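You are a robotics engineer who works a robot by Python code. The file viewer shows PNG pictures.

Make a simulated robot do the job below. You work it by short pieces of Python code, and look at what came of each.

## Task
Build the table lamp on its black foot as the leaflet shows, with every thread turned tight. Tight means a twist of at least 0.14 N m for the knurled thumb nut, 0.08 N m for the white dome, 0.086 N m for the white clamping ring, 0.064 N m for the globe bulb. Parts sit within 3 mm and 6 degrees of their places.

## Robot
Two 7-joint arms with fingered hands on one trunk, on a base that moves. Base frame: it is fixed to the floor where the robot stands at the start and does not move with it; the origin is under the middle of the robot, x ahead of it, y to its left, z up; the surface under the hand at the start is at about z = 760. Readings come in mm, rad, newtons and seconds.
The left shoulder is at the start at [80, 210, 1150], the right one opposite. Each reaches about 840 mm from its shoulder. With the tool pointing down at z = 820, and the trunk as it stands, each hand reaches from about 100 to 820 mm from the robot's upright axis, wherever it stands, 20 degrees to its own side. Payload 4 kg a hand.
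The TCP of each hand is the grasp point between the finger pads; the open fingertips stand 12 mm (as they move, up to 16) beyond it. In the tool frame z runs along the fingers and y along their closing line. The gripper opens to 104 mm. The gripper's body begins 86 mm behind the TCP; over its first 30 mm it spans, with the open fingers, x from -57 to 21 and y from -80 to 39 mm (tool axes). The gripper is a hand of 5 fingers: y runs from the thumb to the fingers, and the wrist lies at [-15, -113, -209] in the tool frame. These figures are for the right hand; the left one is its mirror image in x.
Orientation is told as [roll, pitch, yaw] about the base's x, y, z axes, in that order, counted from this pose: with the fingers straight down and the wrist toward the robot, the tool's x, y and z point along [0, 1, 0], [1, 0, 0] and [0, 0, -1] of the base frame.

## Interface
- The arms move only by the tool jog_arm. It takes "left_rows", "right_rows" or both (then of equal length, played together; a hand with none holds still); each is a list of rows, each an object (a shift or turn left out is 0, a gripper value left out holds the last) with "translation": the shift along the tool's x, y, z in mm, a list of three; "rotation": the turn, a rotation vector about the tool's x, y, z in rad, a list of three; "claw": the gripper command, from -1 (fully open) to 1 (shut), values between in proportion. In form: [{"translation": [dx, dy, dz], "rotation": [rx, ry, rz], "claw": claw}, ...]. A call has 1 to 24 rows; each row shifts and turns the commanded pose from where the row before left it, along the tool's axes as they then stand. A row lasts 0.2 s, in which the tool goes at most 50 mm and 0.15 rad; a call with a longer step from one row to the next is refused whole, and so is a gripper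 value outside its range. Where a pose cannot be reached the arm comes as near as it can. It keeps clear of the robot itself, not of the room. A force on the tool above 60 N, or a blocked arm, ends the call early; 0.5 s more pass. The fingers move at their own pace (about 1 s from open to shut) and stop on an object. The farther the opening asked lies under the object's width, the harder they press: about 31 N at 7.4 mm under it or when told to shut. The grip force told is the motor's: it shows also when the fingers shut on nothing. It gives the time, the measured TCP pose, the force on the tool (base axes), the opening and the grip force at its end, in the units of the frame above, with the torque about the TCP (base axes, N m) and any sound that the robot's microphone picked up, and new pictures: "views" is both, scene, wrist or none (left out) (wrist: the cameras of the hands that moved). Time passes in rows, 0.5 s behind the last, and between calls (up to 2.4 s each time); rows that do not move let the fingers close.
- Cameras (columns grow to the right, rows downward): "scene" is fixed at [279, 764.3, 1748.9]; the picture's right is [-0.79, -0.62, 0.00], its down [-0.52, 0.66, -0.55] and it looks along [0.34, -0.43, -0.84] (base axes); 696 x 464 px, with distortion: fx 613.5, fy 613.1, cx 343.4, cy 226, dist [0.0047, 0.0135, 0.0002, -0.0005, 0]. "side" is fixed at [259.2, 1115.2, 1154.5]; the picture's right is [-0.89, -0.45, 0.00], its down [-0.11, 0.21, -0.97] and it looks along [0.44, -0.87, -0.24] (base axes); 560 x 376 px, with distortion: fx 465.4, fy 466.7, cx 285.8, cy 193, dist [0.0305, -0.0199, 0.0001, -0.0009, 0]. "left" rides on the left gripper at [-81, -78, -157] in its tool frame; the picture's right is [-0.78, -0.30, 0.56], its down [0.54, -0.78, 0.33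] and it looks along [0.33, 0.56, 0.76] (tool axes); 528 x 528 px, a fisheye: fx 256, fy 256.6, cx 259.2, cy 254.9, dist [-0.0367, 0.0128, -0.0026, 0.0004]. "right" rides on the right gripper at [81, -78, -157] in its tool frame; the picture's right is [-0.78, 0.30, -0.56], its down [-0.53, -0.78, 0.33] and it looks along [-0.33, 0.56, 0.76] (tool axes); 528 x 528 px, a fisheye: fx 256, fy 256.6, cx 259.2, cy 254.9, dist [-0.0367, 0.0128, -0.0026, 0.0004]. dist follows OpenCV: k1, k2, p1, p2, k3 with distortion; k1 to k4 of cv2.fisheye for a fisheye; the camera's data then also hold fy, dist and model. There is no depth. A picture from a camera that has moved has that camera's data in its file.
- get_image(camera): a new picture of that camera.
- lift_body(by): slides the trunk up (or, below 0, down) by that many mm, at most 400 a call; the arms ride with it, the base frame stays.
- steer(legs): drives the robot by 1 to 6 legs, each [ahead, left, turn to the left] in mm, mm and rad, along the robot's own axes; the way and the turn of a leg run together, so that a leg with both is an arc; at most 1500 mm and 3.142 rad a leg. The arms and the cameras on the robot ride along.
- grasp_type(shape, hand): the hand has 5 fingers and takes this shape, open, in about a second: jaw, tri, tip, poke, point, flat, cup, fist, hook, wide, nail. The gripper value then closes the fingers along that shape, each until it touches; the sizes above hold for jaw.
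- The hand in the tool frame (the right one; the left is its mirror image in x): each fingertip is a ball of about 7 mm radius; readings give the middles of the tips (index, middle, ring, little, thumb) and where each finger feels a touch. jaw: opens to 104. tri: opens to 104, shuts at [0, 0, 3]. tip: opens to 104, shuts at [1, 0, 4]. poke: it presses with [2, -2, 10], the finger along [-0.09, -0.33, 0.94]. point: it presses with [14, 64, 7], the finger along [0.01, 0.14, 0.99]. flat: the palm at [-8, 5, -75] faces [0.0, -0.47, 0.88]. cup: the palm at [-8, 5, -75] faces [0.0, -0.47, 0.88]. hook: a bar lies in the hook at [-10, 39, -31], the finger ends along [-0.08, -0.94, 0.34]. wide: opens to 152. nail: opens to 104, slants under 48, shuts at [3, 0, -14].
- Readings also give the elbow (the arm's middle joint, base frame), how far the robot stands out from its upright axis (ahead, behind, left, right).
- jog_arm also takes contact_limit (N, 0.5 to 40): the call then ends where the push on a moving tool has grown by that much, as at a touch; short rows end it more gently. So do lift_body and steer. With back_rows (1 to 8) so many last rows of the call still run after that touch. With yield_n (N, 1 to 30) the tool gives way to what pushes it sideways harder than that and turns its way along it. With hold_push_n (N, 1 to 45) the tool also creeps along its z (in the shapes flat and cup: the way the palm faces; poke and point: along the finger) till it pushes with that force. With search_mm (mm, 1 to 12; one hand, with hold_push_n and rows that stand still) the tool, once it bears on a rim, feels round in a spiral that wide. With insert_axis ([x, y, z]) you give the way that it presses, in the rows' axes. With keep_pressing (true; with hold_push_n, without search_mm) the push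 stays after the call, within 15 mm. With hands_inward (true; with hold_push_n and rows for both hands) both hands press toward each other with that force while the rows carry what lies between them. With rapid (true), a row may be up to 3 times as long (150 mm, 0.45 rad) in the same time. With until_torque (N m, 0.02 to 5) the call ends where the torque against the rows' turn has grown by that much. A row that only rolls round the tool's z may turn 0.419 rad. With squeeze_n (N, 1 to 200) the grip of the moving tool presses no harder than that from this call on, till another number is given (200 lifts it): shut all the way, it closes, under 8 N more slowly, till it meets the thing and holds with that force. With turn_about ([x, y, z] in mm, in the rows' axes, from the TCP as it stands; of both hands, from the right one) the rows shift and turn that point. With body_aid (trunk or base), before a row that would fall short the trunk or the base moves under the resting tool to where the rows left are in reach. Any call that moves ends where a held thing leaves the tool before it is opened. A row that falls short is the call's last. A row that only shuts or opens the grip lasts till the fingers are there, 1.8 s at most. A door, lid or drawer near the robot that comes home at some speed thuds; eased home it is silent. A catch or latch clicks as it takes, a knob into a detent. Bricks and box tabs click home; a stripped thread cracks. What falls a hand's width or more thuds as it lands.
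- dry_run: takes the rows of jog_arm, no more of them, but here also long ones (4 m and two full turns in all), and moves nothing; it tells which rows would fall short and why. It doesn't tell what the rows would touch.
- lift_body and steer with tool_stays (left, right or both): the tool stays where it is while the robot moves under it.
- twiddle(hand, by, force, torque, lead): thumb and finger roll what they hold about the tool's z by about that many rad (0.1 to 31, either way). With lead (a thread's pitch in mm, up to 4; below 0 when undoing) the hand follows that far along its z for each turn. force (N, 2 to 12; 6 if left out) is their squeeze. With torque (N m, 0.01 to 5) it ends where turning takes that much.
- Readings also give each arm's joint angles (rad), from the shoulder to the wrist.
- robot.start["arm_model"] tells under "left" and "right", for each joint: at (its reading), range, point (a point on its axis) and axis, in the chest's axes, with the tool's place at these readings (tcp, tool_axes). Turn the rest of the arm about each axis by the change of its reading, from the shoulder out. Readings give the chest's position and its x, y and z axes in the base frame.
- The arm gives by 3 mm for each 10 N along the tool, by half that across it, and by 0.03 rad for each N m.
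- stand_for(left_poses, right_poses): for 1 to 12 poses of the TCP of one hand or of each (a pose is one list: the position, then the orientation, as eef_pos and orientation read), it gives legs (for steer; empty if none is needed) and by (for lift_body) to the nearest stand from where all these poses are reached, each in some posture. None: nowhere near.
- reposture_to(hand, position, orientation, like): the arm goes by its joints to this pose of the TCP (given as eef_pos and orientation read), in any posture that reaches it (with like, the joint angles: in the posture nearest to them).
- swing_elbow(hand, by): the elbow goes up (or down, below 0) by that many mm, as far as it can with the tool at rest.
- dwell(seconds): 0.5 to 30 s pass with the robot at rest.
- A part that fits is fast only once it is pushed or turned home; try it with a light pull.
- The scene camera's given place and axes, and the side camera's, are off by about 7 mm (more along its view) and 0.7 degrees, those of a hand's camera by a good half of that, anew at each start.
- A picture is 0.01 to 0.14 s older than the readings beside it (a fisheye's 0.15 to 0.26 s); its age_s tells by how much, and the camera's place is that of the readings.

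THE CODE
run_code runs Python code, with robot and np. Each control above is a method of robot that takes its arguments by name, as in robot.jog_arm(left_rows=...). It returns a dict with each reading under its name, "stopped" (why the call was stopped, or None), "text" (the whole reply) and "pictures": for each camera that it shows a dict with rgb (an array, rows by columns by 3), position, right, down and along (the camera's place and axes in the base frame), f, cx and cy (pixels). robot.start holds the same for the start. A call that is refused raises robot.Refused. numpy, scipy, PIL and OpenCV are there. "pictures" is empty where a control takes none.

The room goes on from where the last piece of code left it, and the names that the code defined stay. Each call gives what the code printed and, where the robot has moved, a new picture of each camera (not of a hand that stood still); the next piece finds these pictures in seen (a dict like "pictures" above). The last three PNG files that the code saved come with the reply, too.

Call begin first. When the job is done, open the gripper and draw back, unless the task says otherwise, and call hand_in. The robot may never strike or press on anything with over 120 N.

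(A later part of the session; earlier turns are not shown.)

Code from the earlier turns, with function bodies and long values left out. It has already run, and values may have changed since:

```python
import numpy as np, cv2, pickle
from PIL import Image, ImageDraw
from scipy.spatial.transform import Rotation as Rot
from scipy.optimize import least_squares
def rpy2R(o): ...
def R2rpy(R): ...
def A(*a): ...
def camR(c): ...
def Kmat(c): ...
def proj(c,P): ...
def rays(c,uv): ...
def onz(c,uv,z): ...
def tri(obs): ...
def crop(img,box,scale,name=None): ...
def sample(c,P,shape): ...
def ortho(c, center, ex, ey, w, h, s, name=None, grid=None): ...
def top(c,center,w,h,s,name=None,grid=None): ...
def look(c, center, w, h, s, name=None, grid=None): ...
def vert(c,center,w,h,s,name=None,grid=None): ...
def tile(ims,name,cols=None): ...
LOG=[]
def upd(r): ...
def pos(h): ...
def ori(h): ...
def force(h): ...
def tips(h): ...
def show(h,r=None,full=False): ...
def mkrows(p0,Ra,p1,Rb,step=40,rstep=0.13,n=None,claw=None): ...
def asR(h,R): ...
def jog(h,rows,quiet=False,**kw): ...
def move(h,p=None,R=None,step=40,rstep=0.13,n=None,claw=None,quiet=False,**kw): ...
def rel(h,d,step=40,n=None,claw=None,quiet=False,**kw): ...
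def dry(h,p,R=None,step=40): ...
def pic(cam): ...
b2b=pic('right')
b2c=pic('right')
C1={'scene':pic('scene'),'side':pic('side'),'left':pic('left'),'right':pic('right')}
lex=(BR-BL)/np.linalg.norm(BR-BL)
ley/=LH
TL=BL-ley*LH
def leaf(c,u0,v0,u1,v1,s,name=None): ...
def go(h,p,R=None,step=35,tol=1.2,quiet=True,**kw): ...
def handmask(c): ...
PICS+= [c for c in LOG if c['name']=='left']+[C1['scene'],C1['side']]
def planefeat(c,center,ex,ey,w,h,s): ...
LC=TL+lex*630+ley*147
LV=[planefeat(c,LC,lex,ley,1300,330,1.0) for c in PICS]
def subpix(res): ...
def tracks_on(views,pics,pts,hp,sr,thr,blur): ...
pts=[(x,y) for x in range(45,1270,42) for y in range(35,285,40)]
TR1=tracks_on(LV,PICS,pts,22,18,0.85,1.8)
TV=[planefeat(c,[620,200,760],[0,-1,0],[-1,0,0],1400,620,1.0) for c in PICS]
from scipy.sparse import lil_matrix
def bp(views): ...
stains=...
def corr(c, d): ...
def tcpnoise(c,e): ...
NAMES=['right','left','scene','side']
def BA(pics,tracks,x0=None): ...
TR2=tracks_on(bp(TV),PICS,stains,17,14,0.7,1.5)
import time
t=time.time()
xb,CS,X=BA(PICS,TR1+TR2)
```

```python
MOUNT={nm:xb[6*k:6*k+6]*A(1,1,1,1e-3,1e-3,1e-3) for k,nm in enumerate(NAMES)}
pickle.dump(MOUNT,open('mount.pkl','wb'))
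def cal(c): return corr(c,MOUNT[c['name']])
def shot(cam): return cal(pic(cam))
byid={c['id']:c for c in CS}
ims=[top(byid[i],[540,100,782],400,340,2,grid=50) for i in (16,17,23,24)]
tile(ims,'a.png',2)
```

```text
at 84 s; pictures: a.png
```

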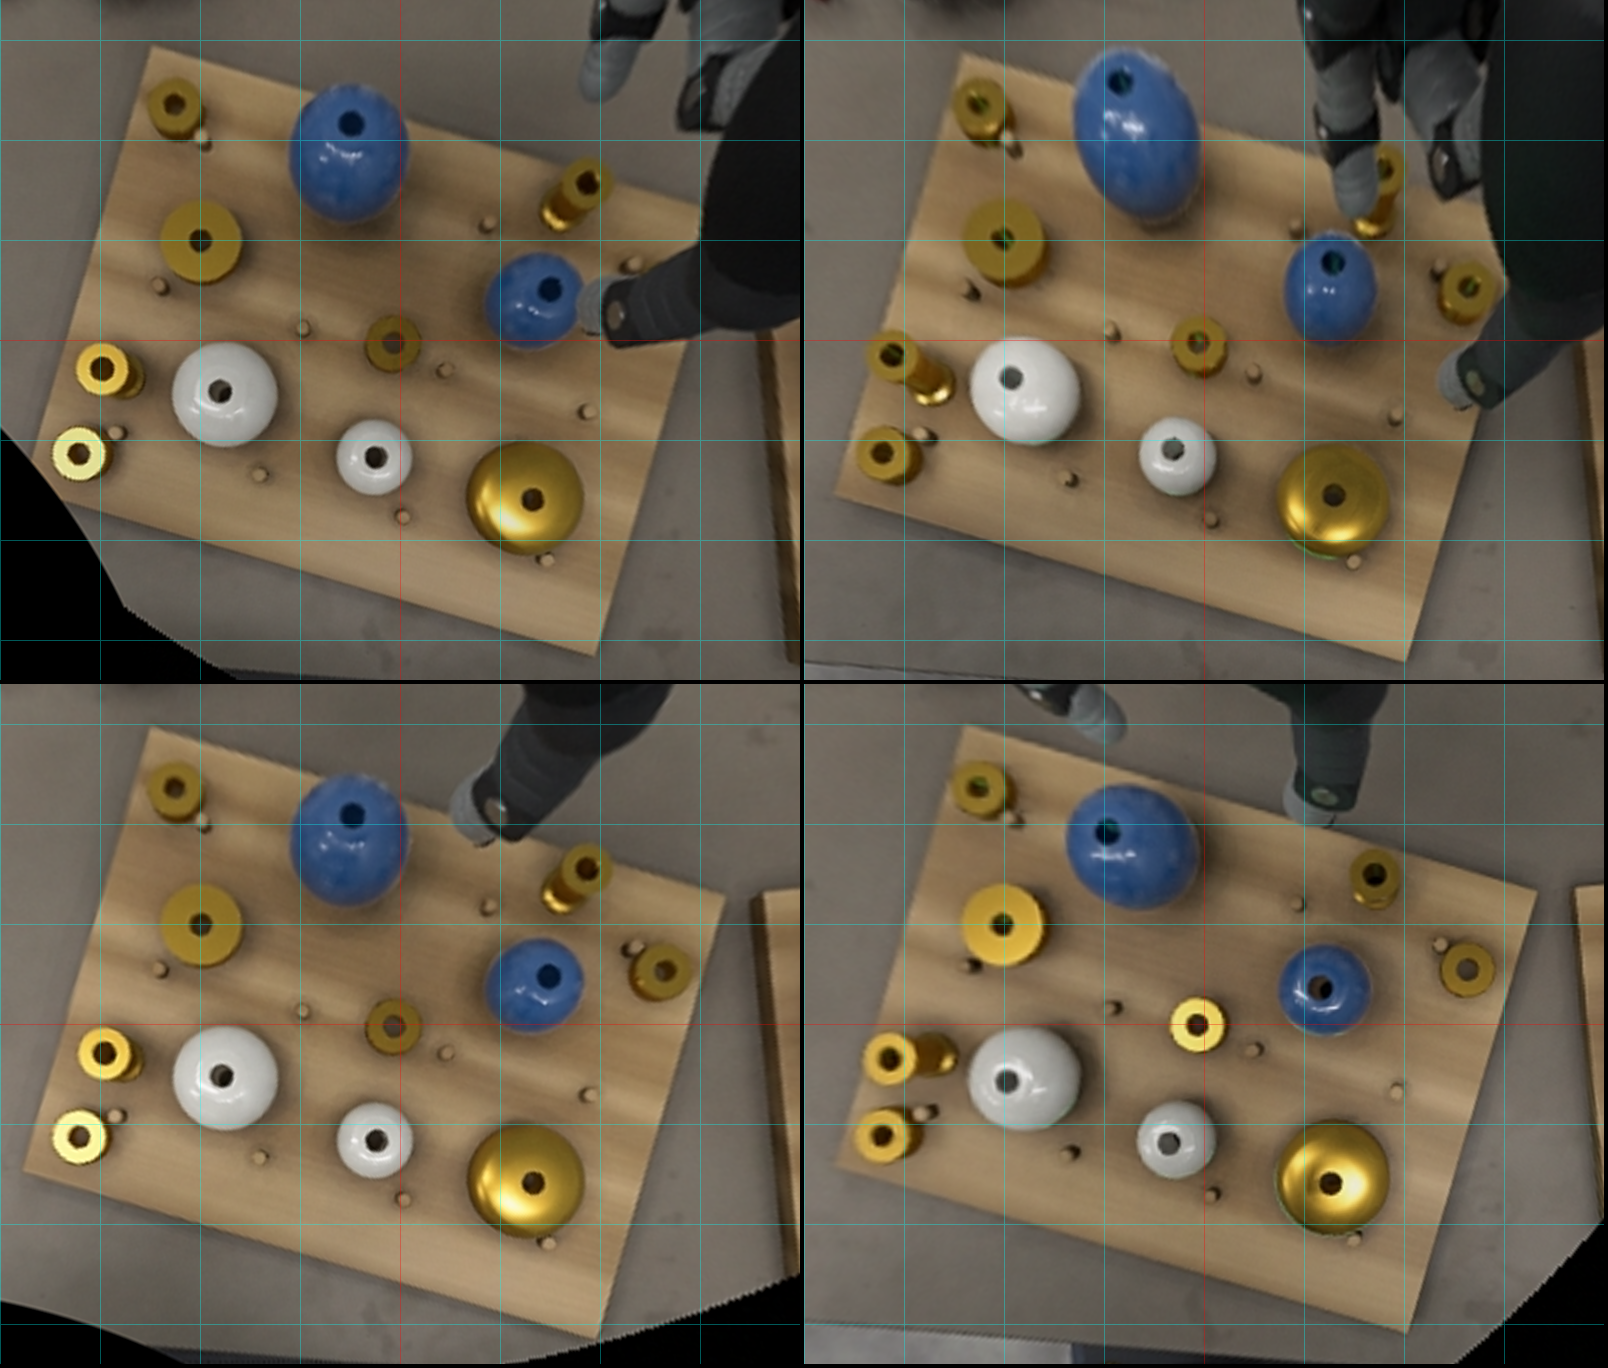

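```python
from scipy.ndimage import map_coordinates
def samp(c,P):
    uv=proj(c,P.reshape(-1,3)); im=c['rgb'].astype(np.float32)
    return np.stack([map_coordinates(im[...,k],[uv[:,1],uv[:,0]],order=1,mode='nearest') for k in range(3)],-1).reshape(P.shape[:-1]+(3,)),uv.reshape(P.shape[:-1]+(2,))
def edgepts(c,cen,r,w=2.0,n=48,sign=0,mask=True,arc=None,nrm=None):
    an=np.linspace(0,2*np.pi,n,endpoint=False) if arc is None else np.linspace(arc[0],arc[1],n)
    rr=r+np.arange(-w-0.6,w+0.61,0.1)
    D=np.c_[np.cos(an),np.sin(an),0*an]
    P=np.array(cen,float)+D[:,None,:]*rr[None,:,None]
    I,uv=samp(c,P); g=I[:,12:]-I[:,:-12]
    G=np.linalg.norm(g,axis=-1) if sign==0 else sign*g.sum(-1)/1.7
    k=G.argmax(1); ok=(k>0)&(k<G.shape[1]-1)&(G.max(1)>6)
    U=uv[np.arange(n),k+6]
    if mask:
        m=handmask(c); ui=np.round(U).astype(int); ins=(ui[:,0]>=0)&(ui[:,0]<m.shape[1])&(ui[:,1]>=0)&(ui[:,1]<m.shape[0]); ok&=ins
        ok[ins]&=m[ui[ins,1],ui[ins,0]]>0
    return U[ok]
def fitcirc(views,cen,r,fixz=False,fixr=False,ws=(3,2,1.2),sign=0,mask=True,minfrac=0.6,arc=None):
    x=np.r_[cen,r].astype(float); free=[0,1]+([] if fixz else [2])+([] if fixr else [3])
    for w in ws:
        E=[(c,edgepts(c,x[:3],x[3],w,sign=sign,mask=mask,arc=arc)) for c in views]; E=[(c['position'],rays(c,u)) for c,u in E if len(u)>48*minfrac]
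        if not E: return None,0,0
        def f(p):
            y=x.copy(); y[free]=p; o=[]
            for p0,d in E:
                Q=p0+d*((y[2]-p0[2])/d[:,2])[:,None]; o.append(np.linalg.norm(Q[:,:2]-y[:2],axis=1)-y[3])
            return np.concatenate(o)
        s=least_squares(f,x[free],loss='cauchy',f_scale=0.3); x[free]=s.x
    return x,len(E),np.median(np.abs(s.fun))
def px2w(u,v,z=782,cen=(540,100),s=2,W=400,H=340): return A(cen[0]-(v-H)/s,cen[1]-(u-W)/s,z)
init={'dA':((174,103),(979-804,103)),'dB':((393,344),(1198-804,343)),'dC':((78,454),(882-804,454)),'wide':((200,240),(1002-804,239)),
 'bigB':((351,123),(1120-804,81)),'smB':((549,289),(1332-804,262)),'bigW':((220,391),(1011-804,377)),'smW':((375,457),(1173-804,449)),
 'cap':((532,499),(1333-804,495)),'sp1':((102,369),(892-804,355)),'sp2':((587,183),(1385-804,170))}
V=[byid[i] for i in range(16,27)]
PART={}
for k,(a,b) in init.items():
    P,e=tri([(byid[16],proj(byid[16],px2w(*a))[0]),(byid[17],proj(byid[17],px2w(*b))[0])]+([] if k!='sp2' else [(byid[24],proj(byid[24],px2w(1374-804,874-684))[0])]))
    x,n,e=fitcirc(V,P,5.5); PART[k]=x; print(k,P,x,n,round(e,2))
x,n,e=fitcirc(V,px2w(1468-804,969-684),5.5); PART['dD']=x; print('dD',x,n,e)
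for k,r0 in [('dA',13.5),('dB',13.5),('dC',13.5),('dD',13.5),('wide',20),('sp1',12.5),('sp2',12.5)]:
    print(k,fitcirc(V,PART[k][:3],r0,ws=(1.5,1.2,1)))
```

```text
dA [659.144 213.09  781.242] [658.233 213.062 781.653   5.383] 8 0.3
dB [538.25  103.238 781.963] [539.079 103.132 781.654   5.62 ] 8 0.31
dC [483. 261. 782.] [483.717 261.065 781.533   5.537] 10 0.31
wide [589.056 199.678 784.009] [589.171 199.622 783.782   5.513] 8 0.31
bigB [622.448 126.799 824.272] [622.63  127.041 823.621   5.42 ] 7 0.37
smB [556.354  38.106 812.075] [556.794  37.474 811.221   5.477] 5 0.28
bigW [512.564 186.669 799.151] [512.996 187.222 797.754   5.402] 9 0.3
smW [481.739 113.261 791.593] [481.953 113.109 792.166   5.446] 9 0.31
cap [460.994  35.925 787.12 ] [461.239  35.534 787.096   5.594] 10 0.31
sp1 [522.774 241.879 799.321] [523.585 242.548 798.263   5.501] 10 0.3
sp2 [611.14   13.465 796.895] [610.774  14.028 797.153   5.285] 3 0.31
dD [566.655 -31.396 783.554   5.412] 3 0.3110625865206025
dA (array([658.62 , 213.41 , 781.263,  13.601]), 6, np.float64(0.41130628466029506))
dB (array([539.628, 103.625, 780.713,  13.443]), 8, np.float64(0.3818439890339498))
dC (array([483.765, 260.855, 781.65 ,  13.086]), 10, np.float64(0.32171194346584286))
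dD (array([566.19 , -30.8  , 784.992,  13.522]), 3, np.float64(0.3043735195398263))
wide (array([589.099, 199.433, 784.017,  19.947]), 7, np.float64(0.31395360268144934))
sp1 (array([523.538, 242.67 , 797.89 ,  12.057]), 10, np.float64(0.3007447103943566))
sp2 (array([608.728,  16.732, 804.769,  11.762]), 2, np.float64(0.2003367043135036))
at 84 s; pictures: none, as the robot has not moved
```

```python
OT=[0.55,0,0.35]
r=go('right',[500,250,1120],OT); show('right',full=True)
print(robot.dry_run(right_rows=mkrows(pos('right'),ori('right'),A(536,476,1110),rpy2R(OT))+mkrows(A(536,476,1110),rpy2R(OT),A(536,476,790),rpy2R(OT)))['text'])
r=go('right',[536,420,1110],OT); show('right',full=True)
rv1=shot('right'); look(rv1,[536,476,1050],60,60,12,'a.png')
```

```text
right t 85.9 pos [501.1, 249.4, 1119.7] rpy [0.543, 0.006, 0.346] F [-0.2, 0.0, -0.1] T [0.01, -0.01, 0.03] open 51.1 grip 0.0 stop None
    {"right joints allow a turn about the tool's z of": [1.92, -0.524]}
    tips [[-0.5, 32.2, 3.7], [-10.1, -3.8, -47.5], [-24.5, -7.3, -54.7], [-35.9, -8.8, -61.1], [0.2, -34.3, 3.0]] q [-1.185, 1.246, 1.159, 2.037, -0.525, -1.993, -0.475] elbow [253.9, 285.2, 1143.8] chest [85.9, 231.0, 1248.7]
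every row is in reach
right fingertips at the last pose, as now bent (base frame): [[565.0, 492.0, 788.0], [542.0, 447.0, 827.0], [546.0, 429.0, 825.0], [549.0, 417.0, 824.0], [503.0, 469.0, 789.0]]
right t 88.0 pos [533.5, 418.1, 1111.5] rpy [0.552, -0.003, 0.348] F [0.1, -0.5, -0.1] T [0.02, 0.02, 0.02] open 51.1 grip 0.1 stop None
    {"right joints allow a turn about the tool's z of": [1.92, -2.618]}
    tips [[-0.5, 32.2, 3.7], [-10.1, -3.8, -47.5], [-24.5, -7.3, -54.7], [-35.9, -8.8, -61.1], [0.2, -34.3, 3.0]] q [-1.4, 1.297, 1.162, 1.609, -0.595, -1.497, -0.129] elbow [194.7, 305.1, 1159.9] chest [85.7, 230.6, 1247.8]
at 88 s; pictures: scene, right, side, a.png
```

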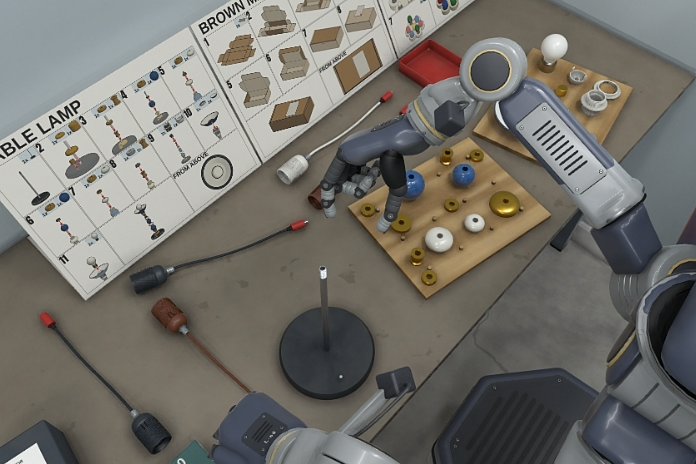

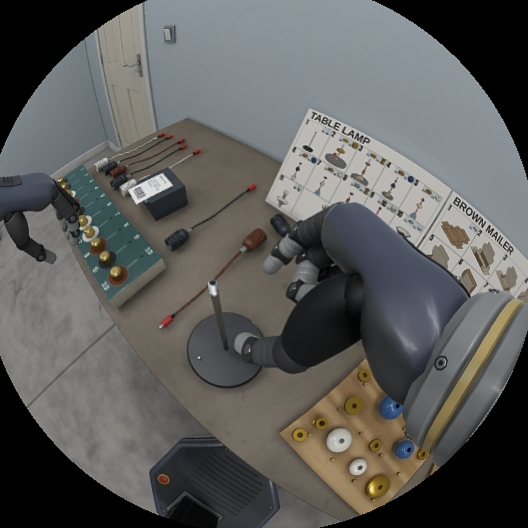

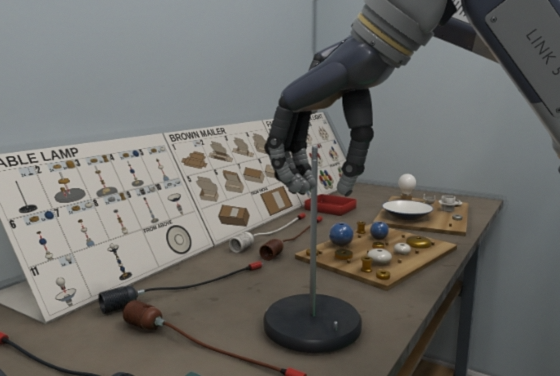

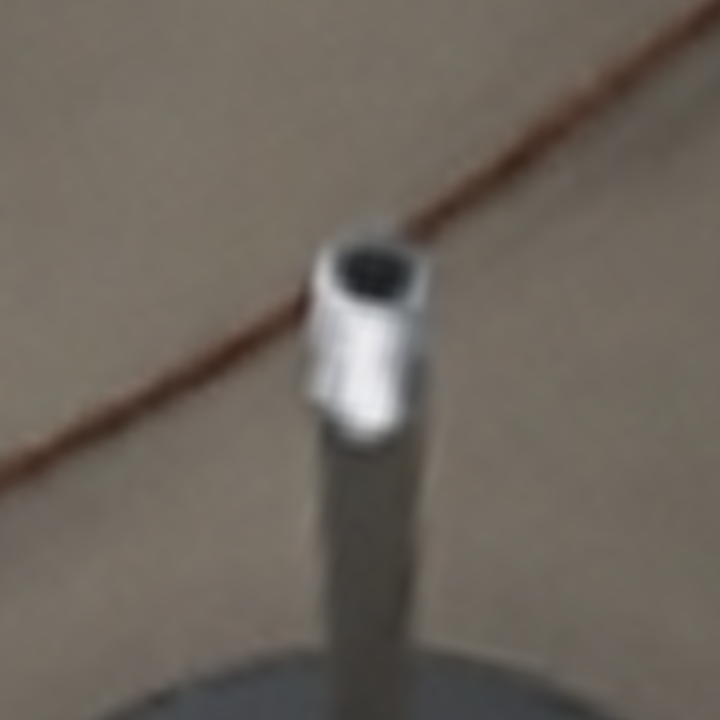

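```python
RV=[rv1]
for p,o in [([536,470,1090],OT),([580,440,1085],[0.3,0,0.9]),([500,400,1060],[0.6,-0.3,0.2])]:
    r=go('right',p,o); r=jog('right',[{}],quiet=True); RV.append(shot('right')); print(r['right_eef_pos'],r['right_elbow'],r['right_ft_force'])
r=go('right',[480,200,1050],OT)
ROD=A(536,476,1056)
def clear(h,p,R,rod=None,ztop=None):
    rod=ROD if rod is None else rod; R=asR(h,R); z=np.arange(780,ztop or rod[2],3.); Q=(np.c_[0*z+rod[0],0*z+rod[1],z]-np.array(p,float))@R
    if h=='left': Q[:,0]*=-1
    def box(lo,hi): return np.linalg.norm(np.maximum(0,np.maximum(A(*lo)-Q,Q-A(*hi))),axis=1).min()
    def seg(a,b,r):
        a=A(*a);b=A(*b); t=np.clip((Q-a)@(b-a)/((b-a)@(b-a)),0,1); return np.linalg.norm(Q-a-t[:,None]*(b-a),axis=1).min()-r
    return np.round([box([-58,-68,-129],[24,65,-50])-5,box([-20,-68,-50],[14,65,10])-5,seg([-15,-40,-110],[-15,-113,-209],55)-5,seg([81,-78,-165],[20,-100,-170],28)-5],0)
print(clear('left',[470,560,870],[-0.3,0,0.3]),clear('left',[487,502,800],[-0.3,0,0.4]))
r=upd(robot.grasp_type(shape='tip',hand='left'))
r=go('left',[460,620,950],[-0.2,0,0.1],claw=0.2); show('left',full=True)
r=go('left',[460,560,850],[-0.3,0,0.2]); show('left',full=True)
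lv1=shot('left'); look(lv1,[487,502,785],60,60,12,'a.png')
tile([look(c,[536,476,1052],40,40,10) for c in RV],'b.png')
```

```text
[534.6, 470.7, 1089.7] [188.2, 304.2, 1151.1] [0.6, -0.4, 0.4]
[581.5, 441.2, 1084.8] [290.9, 282.2, 1174.6] [-0.4, -0.1, 0.5]
[500.0, 399.4, 1061.6] [87.5, 259.5, 1081.4] [-0.1, 0.0, -0.2]
[ 87.  78. 106. 103.] [30. 22. 57. 81.]
left t 97.3 pos [460.0, 621.4, 948.8] rpy [-0.2, 0.005, 0.098] F [-0.1, 0.1, 0.2] T [0.01, 0.01, 0.05] open 41.9 grip 0.1 stop None
    {"left joints allow a turn about the tool's z of": [3.142, -1.222]}
    tips [[-0.2, 27.2, 3.7], [8.8, -3.7, -47.0], [24.9, -7.1, -53.9], [35.9, -8.0, -62.1], [-0.3, -27.9, 3.5]] q [1.593, 0.365, -0.817, 1.957, 0.778, -1.665, -0.29] elbow [147.6, 535.4, 961.6] chest [87.3, 231.1, 1249.2]
left t 98.7 pos [458.9, 558.3, 852.8] rpy [-0.298, -0.003, 0.199] F [0.2, -0.1, 0.3] T [0.01, 0.01, 0.02] open 42.5 grip 0.0 stop None
    {"left joints allow a turn about the tool's z of": [3.316, -1.571]}
    tips [[-0.2, 27.2, 3.7], [8.8, -3.7, -47.0], [24.9, -7.1, -53.9], [35.9, -8.0, -62.1], [0.5, -29.8, 3.1]] q [1.587, -0.126, -0.728, 1.92, 0.52, -1.454, -0.546] elbow [151.8, 385.9, 953.5] chest [87.3, 230.7, 1249.1]
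at 99 s; pictures: scene, right, left, side, a.png, b.png
```

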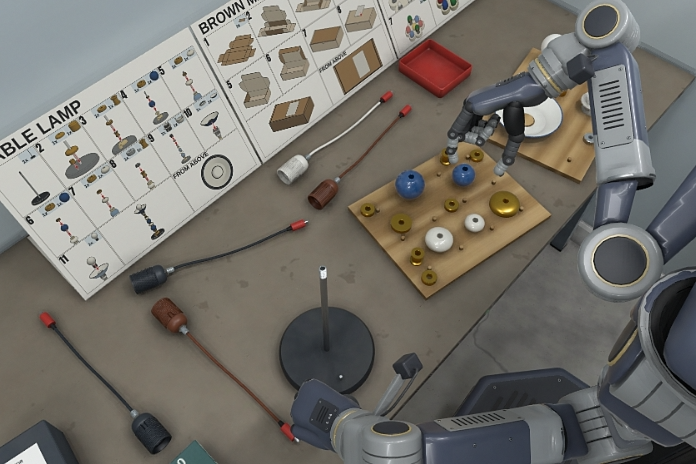

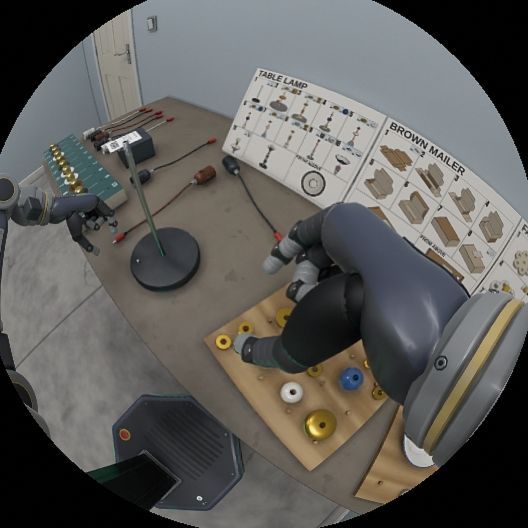

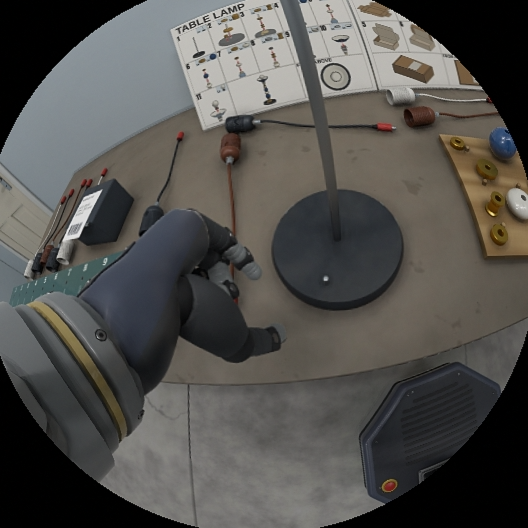

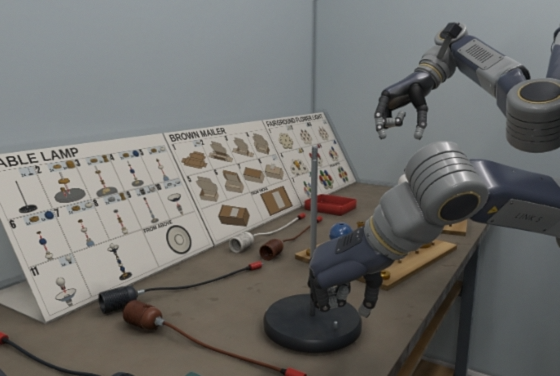

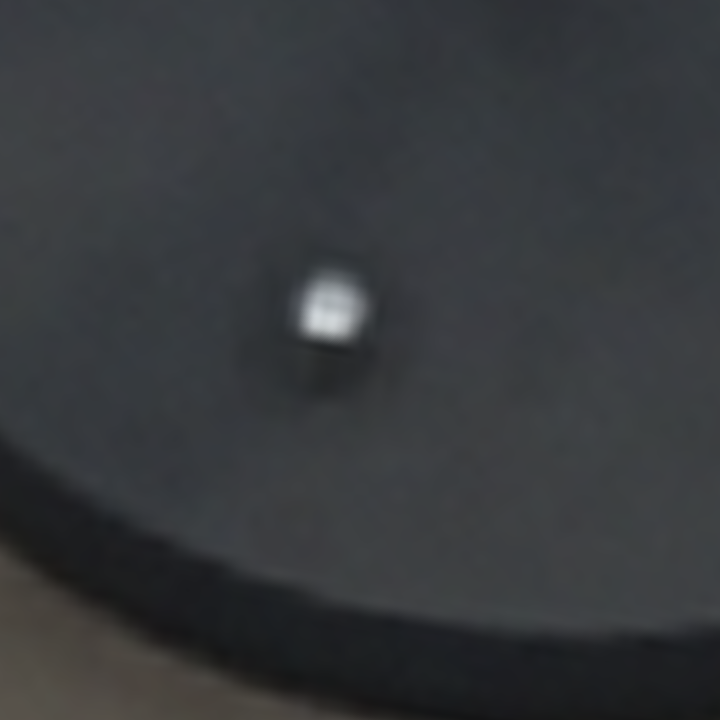

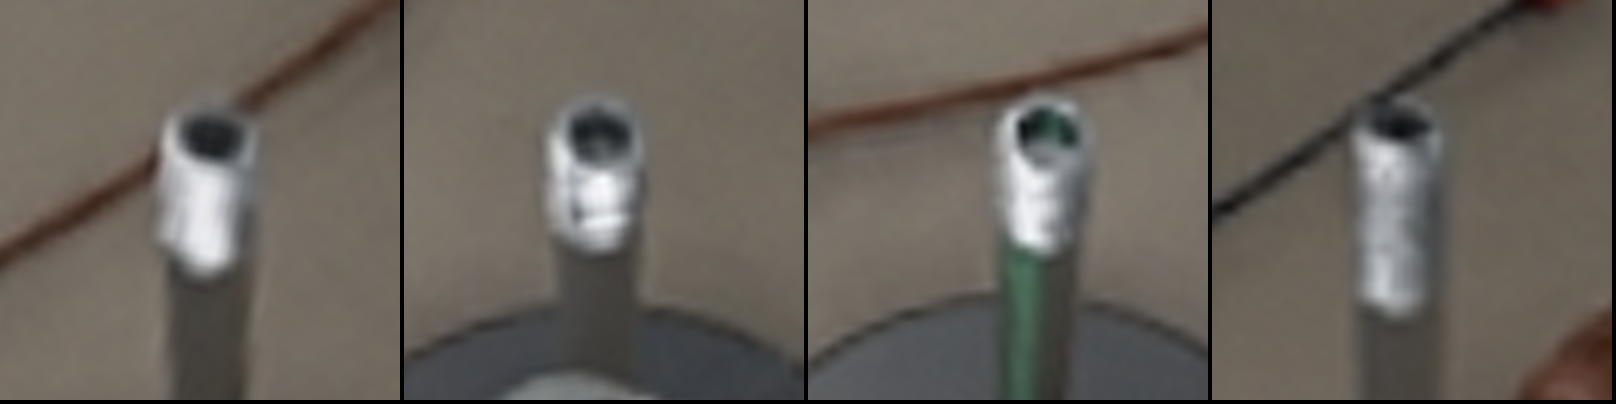

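```python
LM=[]
def gray(im,kind):
    g=cv2.cvtColor(im,cv2.COLOR_RGB2GRAY)
    if kind==1:
        f=np.log(g.astype(np.float32)+5)-np.log(cv2.medianBlur(g,41).astype(np.float32)+5); return cv2.GaussianBlur(np.clip(f,-0.2,0.06)*400,(0,0),1.5)
    return cv2.GaussianBlur(g.astype(np.float32),(0,0),1.8)
for j,(P,tr) in enumerate(TR1+TR2):
    if len(tr)<6: continue
    kind=int(j>=len(TR1)); ex,ey=(lex,ley) if kind==0 else (A(0,-1,0),A(-1,0,0)); hp=22 if kind==0 else 17
    ref=CS[tr[0][0]]; err=np.array([np.linalg.norm(proj(CS[i],X[j])[0]-uv) for i,uv in tr])
    if np.median(err)>0.3: continue
    g=gray(ortho(ref,X[j],ex,ey,2*hp+30,2*hp+30,1.0),kind); m=hp+15
    LM.append((X[j],ex,ey,hp,kind,g[m-hp:m+hp+1,m-hp:m+hp+1]))
print(len(LM))
def refine(c,verbose=False):
    m=handmask(c); O=[]
    for Xj,ex,ey,hp,kind,T in LM:
        if (Xj-c['position'])@c['along']<50: continue
        cs=proj(c,[Xj+ex*a*hp+ey*b*hp for a in(-1,1) for b in(-1,1)]).round().astype(int)
        if cs.min()<2 or cs[:,0].max()>m.shape[1]-3 or cs[:,1].max()>m.shape[0]-3 or m[cs[:,1],cs[:,0]].min()==0: continue
        g=gray(ortho(c,Xj,ex,ey,2*hp+30,2*hp+30,1.0),kind)[6:-5,6:-5]
        s=subpix(cv2.matchTemplate(g,T,cv2.TM_CCOEFF_NORMED))
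        if s and s[2]>(0.9 if kind==0 else 0.75): O.append((Xj,proj(c,Xj+ex*(s[0]-9)+ey*(s[1]-9))[0],1.0 if kind==0 else 1.5))
    if len(O)<5: 
        if verbose: print('few landmarks',len(O))
        return c
    XX=np.array([o[0] for o in O]);U=np.array([o[1] for o in O]);w=np.array([o[2] for o in O])[:,None]; sc_=A(1,1,1,1e-3,1e-3,1e-3)
    def f(e):
        r=((proj(tcpnoise(c,e*sc_),XX)-U)*w).ravel()/0.25
        return np.r_[np.sign(r)*np.sqrt(4*np.log1p(r*r/4)),e/A(.9,.9,.9,2,2,2)]
    s=least_squares(f,np.zeros(6)); e=s.x*sc_; cc=tcpnoise(c,e); cc['tp']=c['tp']+e[:3]; cc['tR']=Rot.from_rotvec(e[3:]).as_matrix()@c['tR']
    if verbose: print('refine n',len(O),'table',int((w>1).sum()),'e',s.x,'sd',np.sqrt(np.diag(np.linalg.inv(s.jac.T@s.jac)))[:3])
    return cc
def shot(cam,verbose=False):
    c=cal(pic(cam)); return refine(c,verbose) if cam in('left','right') else c
def lookpx(c,center,w,h,s,u,v):
    d=np.array(center,float)-c['position']; d/=np.linalg.norm(d); ex=np.cross(d,[0,0,1.]); ex/=np.linalg.norm(ex); ey=np.cross(d,ex)
    return proj(c,np.array(center,float)+ex*(u-w*s/2)/s+ey*(v-h*s/2)/s)[0]
obs=[lookpx(c,[536,476,1052],40,40,10,u,v) for c,(u,v) in zip(RV,[(212,137),(598-404,133),(1047-808,134),(1401-1212,124)])]
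RV=[refine(c,True) for c in RV]; lv1r=refine(lv1,True)
SC=byid[6];SD=byid[7]
print(tri(list(zip(RV,obs))))
print('foot',fitcirc([RV[0],RV[2],RV[3],lv1r,SC,byid[26],byid[25]],[535,476,780],79,ws=(5,3,1.5),minfrac=0.3))
tile([vert(SD,[536,476,1045],40,50,10,grid=5),vert(SC,[536,476,1045],40,50,10,grid=5),vert(SD,[487,502,785],40,50,10,grid=5),vert(byid[26],[487,502,785],40,50,10,grid=5)],'a.png')
```

```text
193
refine n 51 table 0 e [ 1.399 -0.031 -1.004  0.957  0.57   0.114] sd [0.352 0.582 0.629]
refine n 45 table 0 e [ 0.222 -0.675 -0.045  0.457 -0.149 -0.904] sd [0.369 0.605 0.65 ]
refine n 6 table 1 e [-0.768  0.14   0.638  1.431 -0.267 -1.682] sd [0.598 0.683 0.643]
refine n 36 table 0 e [ 1.585 -1.337 -1.138 -0.488  2.077 -2.361] sd [0.347 0.616 0.664]
refine n 58 table 5 e [ 0.77   0.026  0.309  0.518 -2.249  0.304] sd [0.222 0.306 0.456]
(array([ 540.739,  478.876, 1056.721]), [array([-0.3, -0.2]), array([-0.1, -0.5]), array([0.3, 1.3]), array([-0.5, -0.2])])
foot (array([539.177, 480.229, 778.519,  79.51 ]), 6, np.float64(0.48144471958853785))
at 99 s; pictures: a.png
```

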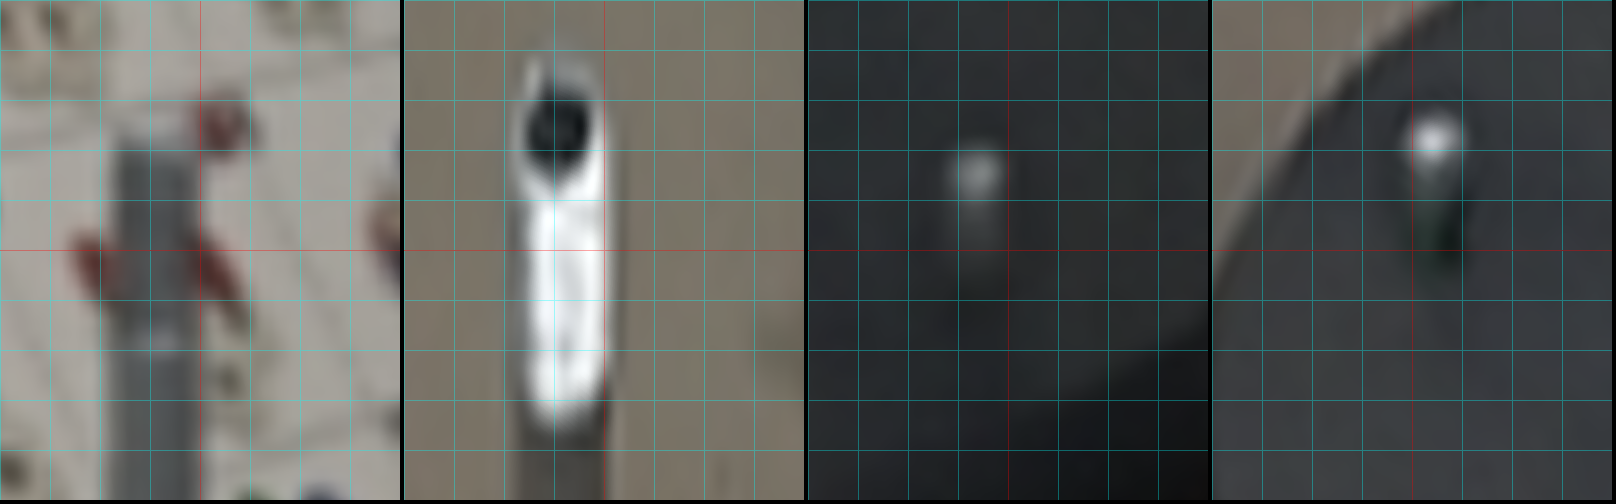

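```python
def vertpx(c,center,w,h,s,u,v):
    d=np.array(center,float)-c['position']; d[2]=0; d/=np.linalg.norm(d); ex=np.cross(d,[0,0,1.])
    return proj(c,np.array(center,float)+ex*(u-w*s/2)/s+A(0,0,-1)*(v-h*s/2)/s)[0]
def toppx(c,center,w,h,s,u,v): return proj(c,np.array(center,float)+A(0,-1,0)*(u-w*s/2)/s+A(-1,0,0)*(v-h*s/2)/s)[0]
PIN,e=tri([(lv1r,lookpx(lv1,[487,502,785],60,60,12,331,302)),(SD,vertpx(SD,[487,502,785],40,50,10,168,160)),(byid[26],vertpx(byid[26],[487,502,785],40,50,10,221,136)),(SC,(341,377))]); print(PIN,e)
ROD=A(540,479.3,1056.5)
o2=lambda u,v:toppx(b2b,[490,-330,785],260,260,4,u,v); o3=lambda u,v:lookpx(b2c,[460,-330,795],240,200,5,u,v)
V2=[byid[2],byid[3],byid[4]]
for k,a,b,r0 in [('knob',(381,369),(442,322),10),('dome',(623,402),(695,322),18),('sock',(276,610),(440,520),19),('ring',(662,694),(806,577),21.5)]:
    P,e=tri([(byid[3],o2(*a)),(byid[4],o3(*b))]); x,n,er=fitcirc(V2,P,r0,ws=(2,1.5,1),minfrac=0.4); print(k,P,e,x,n,er); PART[k]=x
tile([top(c,[490,-330,790],220,220,3.5,grid=10) for c in (byid[2],byid[4])],'a.png')
```

```text
[488.925 504.624 794.472] [array([-0.2,  0.5]), array([0.3, 0.3]), array([-0.4,  0.2]), array([-0.5, -1. ])]
knob [ 516.806 -304.973  789.948] [array([-0.2,  0.3]), array([ 0.1, -0.3])] [ 517.406 -304.484  789.509    9.542] 3 0.2566861682439292
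dome [ 510.498 -360.866  788.138] [array([-0.3,  0.4]), array([ 0.2, -0.3])] [ 509.676 -360.248  788.627   18.423] 3 0.26247112476672996
sock [ 444.274 -301.152  815.307] [array([-0.4,  0.8]), array([ 0.3, -0.6])] [ 446.657 -301.641  812.867   17.895] 3 0.3189979183496767
ring [ 441.661 -369.709  786.738] [array([-0.5,  1.2]), array([ 0.3, -0.9])] [ 441.416 -369.697  787.547   19.425] 3 0.27859420943060265
at 99 s; pictures: a.png
```

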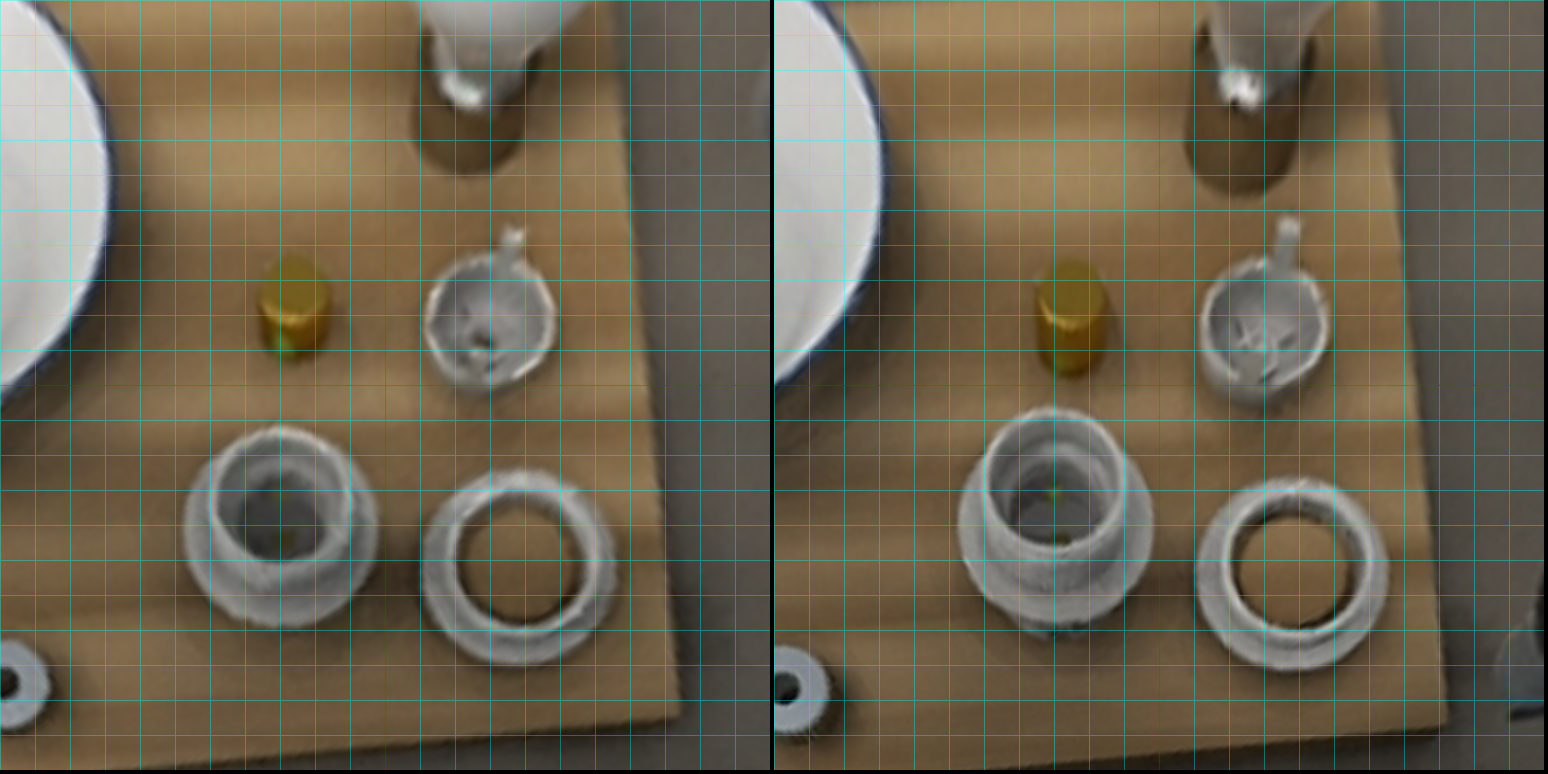

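```python
BULB,e=tri([(byid[2],(244.5,188)),(byid[3],(204,83.5)),(byid[4],(220,221)),(SC,(554.5,47))]); print('bulb',BULB,e,np.linalg.norm(BULB-byid[3]['position'])*27/256)
print('shade',fitcirc([byid[2],byid[4],byid[17],byid[16]],[538,-190,803],70,ws=(6,4,2,1.5),minfrac=0.3))
r=go('left',[440,640,960],[-0.1,0,0.1])
r=upd(robot.steer(legs=[[0,-90,0]])); print(r['robot x, y, heading']); show('left',full=True)
dry('right',[517,-305,940],[0,0,0.8])
```

```text
bulb [ 581.279 -356.777  831.872] [array([-0.4,  0.2]), array([-0.5, -0.2]), array([-0. ,  0.5]), array([-0.1, -0.6])] 28.562028885107324
shade (array([ 539.259, -183.893,  799.552,   69.059]), 4, np.float64(0.30690878822287004))
[86.8, 138.7, 0.005]
left t 101.7 pos [439.4, 548.0, 960.7] rpy [-0.103, 0.0, 0.104] F [-0.1, 0.2, 0.0] T [0.01, 0.01, -0.01] open 42.5 grip 0.1 stop None
    tips [[-0.2, 27.2, 3.7], [8.8, -3.7, -47.0], [24.9, -7.1, -53.9], [35.9, -8.0, -62.1], [0.5, -29.8, 3.1]] q [1.539, 0.328, -0.67, 2.025, 0.702, -1.742, -0.394] elbow [157.0, 429.2, 958.9] chest [88.7, 140.6, 1250.4]
every row is in reach
right fingertips at the last pose, as now bent (base frame): [[540.0, -281.0, 933.0], [520.0, -314.0, 984.0], [529.0, -328.0, 992.0], [537.0, -336.0, 998.0], [493.0, -329.0, 934.0]]
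at 102 s; pictures: scene, right, left, side
```

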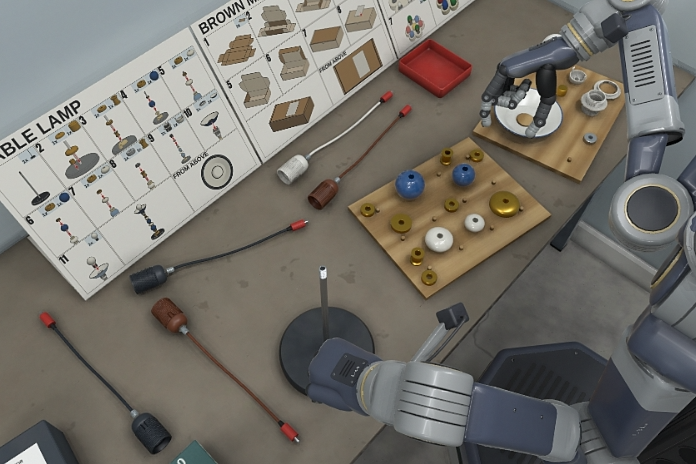

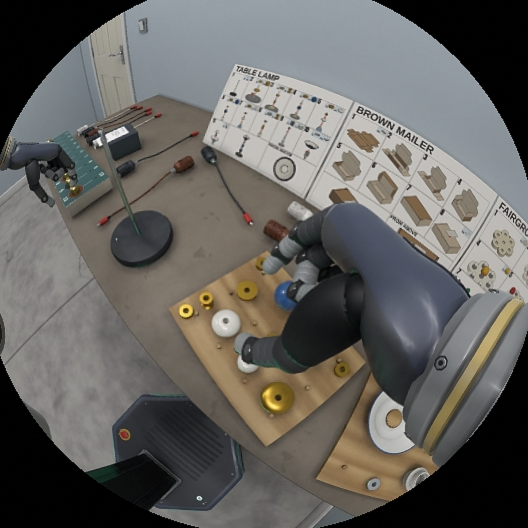

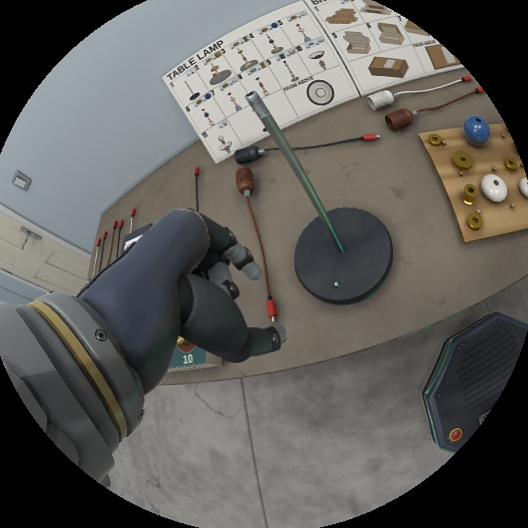

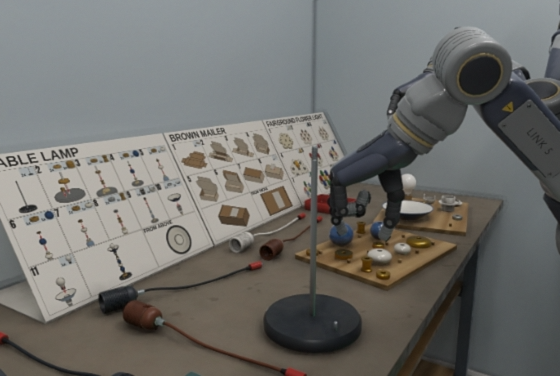

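```python
def claw_for(w): return float(np.clip(1-w/52.,-1,1))
def grip(h,w,**kw): return jog(h,[{'claw':claw_for(w)}],**kw)
def fine(h,p,R=None,quiet=False,**kw):
    r=move(h,p,R,quiet=True,**kw)
    if r['stopped']: return r
    if np.linalg.norm(pos(h)-np.array(p))>2.0: r=move(h,p,R,quiet=True,n=2)
    if not quiet: show(h)
    return r
def drawcirc(im,c,cen,r,box,scale,col=(255,0,0)):
    an=np.linspace(0,2*np.pi,40); uv=(proj(c,np.array(cen)+np.c_[np.cos(an),np.sin(an),0*an]*r)-np.array(box[:2])+0.5)*scale
    d=ImageDraw.Draw(im)
    for u,v in uv: d.ellipse([u-1,v-1,u+1,v+1],fill=col)
def drawtips(im,c,box,scale):
    d=ImageDraw.Draw(im)
    for t in c['tips'][[0,1,4]]:
        P=c['tp']+c['tR']@t; u,v=(proj(c,P)[0]-np.array(box[:2])+0.5)*scale; r=7*256/np.linalg.norm(P-c['position'])*scale
        d.ellipse([u-r,v-r,u+r,v+r],outline=(0,255,0))
def view(c,circs=(),name='a.png',box=None,scale=5):
    box=box or ((165,200,345,380) if c['name']=='right' else (183,200,363,380))
    im=crop(c,box,scale)
    for cen,r in circs: drawcirc(im,c,cen,r,box,scale)
    if 'tips' in c: drawtips(im,c,box,scale)
    if name: im.save(name)
    return im
r=go('right',[500,-250,960],[0,0,0.8],claw=claw_for(38))
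r=fine('right',[517,-305,880],[0,0,0.8]); show('right',full=True)
c=shot('right',True); x,n,e=fitcirc([c],[517,-304.7,789.7],9.7,fixz=True,mask=False); print(x,e)
view(c,[(x[:3],x[3])])
```

```text
right t 106.2 pos [516.4, -305.5, 878.7] rpy [0.004, -0.002, 0.798] F [-0.5, 0.4, 0.4] T [-0.03, 0.0, -0.03] open 35.4 grip 0.0 stop None
    {"right joints allow a turn about the tool's z of": [6.283, -1.047]}
right t 106.2 pos [516.4, -305.5, 878.7] rpy [0.004, -0.002, 0.798] F [-0.5, 0.4, 0.4] T [-0.03, 0.0, -0.03] open 35.4 grip 0.0 stop None
    {"right joints allow a turn about the tool's z of": [6.283, -1.047]}
    tips [[-0.1, 26.3, 4.8], [-10.1, -3.8, -47.5], [-24.5, -7.3, -54.7], [-36.4, -8.1, -62.2], [0.0, -26.6, 2.8]] q [0.234, 1.405, 1.944, 1.274, -1.068, -1.648, -2.423] elbow [460.1, -121.1, 1206.2] chest [87.5, 138.8, 1247.7]
refine n 129 table 7 e [-0.821 -0.193 -0.998  3.269  2.492  0.535] sd [0.314 0.166 0.251]
[ 517.44  -303.736  789.7      9.405] 0.19708642110009045
at 106 s; pictures: scene, right, side, a.png
```

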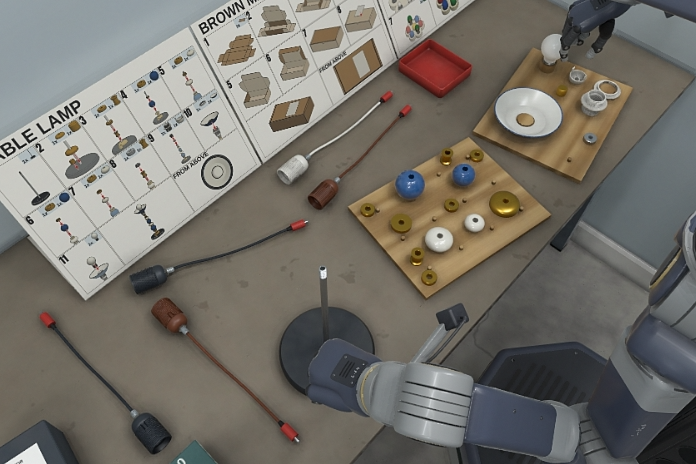

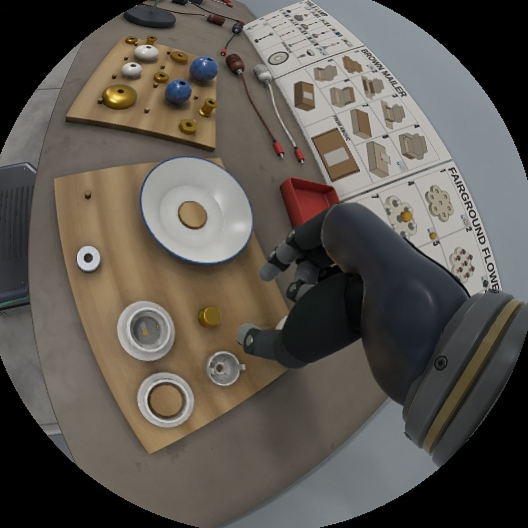

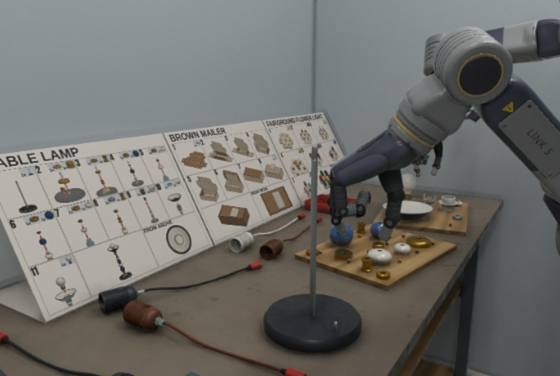

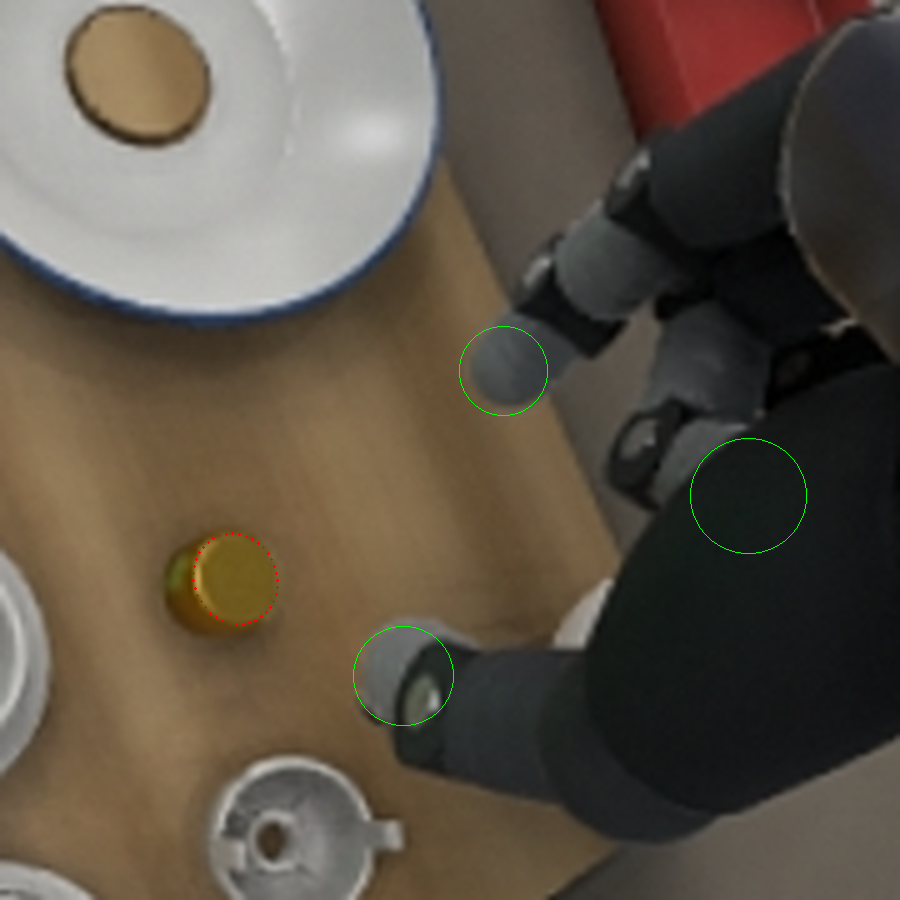

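```python
B2=[c]
d=A(x[0],x[1],815)-c['tp']; r=rel('right',d,step=10,contact_limit=3)
c=shot('right',True); B2.append(c); x,n,e=fitcirc([c],[517,-304.7,789.7],9.7,fixz=True,mask=False); print(x,e,c['tp'])
view(c,[(x[:3],x[3])])
```

```text
right t 109.2 pos [517.0, -304.9, 815.7] rpy [0.002, -0.001, 0.798] F [0.6, 0.6, -1.1] T [-0.02, 0.0, -0.01] open 35.4 grip 0.1 stop None
    {"right joints allow a turn about the tool's z of": [6.283, -1.222]}
refine n 127 table 6 e [ 1.126  1.182 -0.129  1.55  -0.496  1.012] sd [0.257 0.165 0.212]
[ 518.373 -304.     789.7      8.822] 0.21456119092384185 [ 518.126 -303.718  815.571]
at 109 s; pictures: scene, right, side, a.png
```

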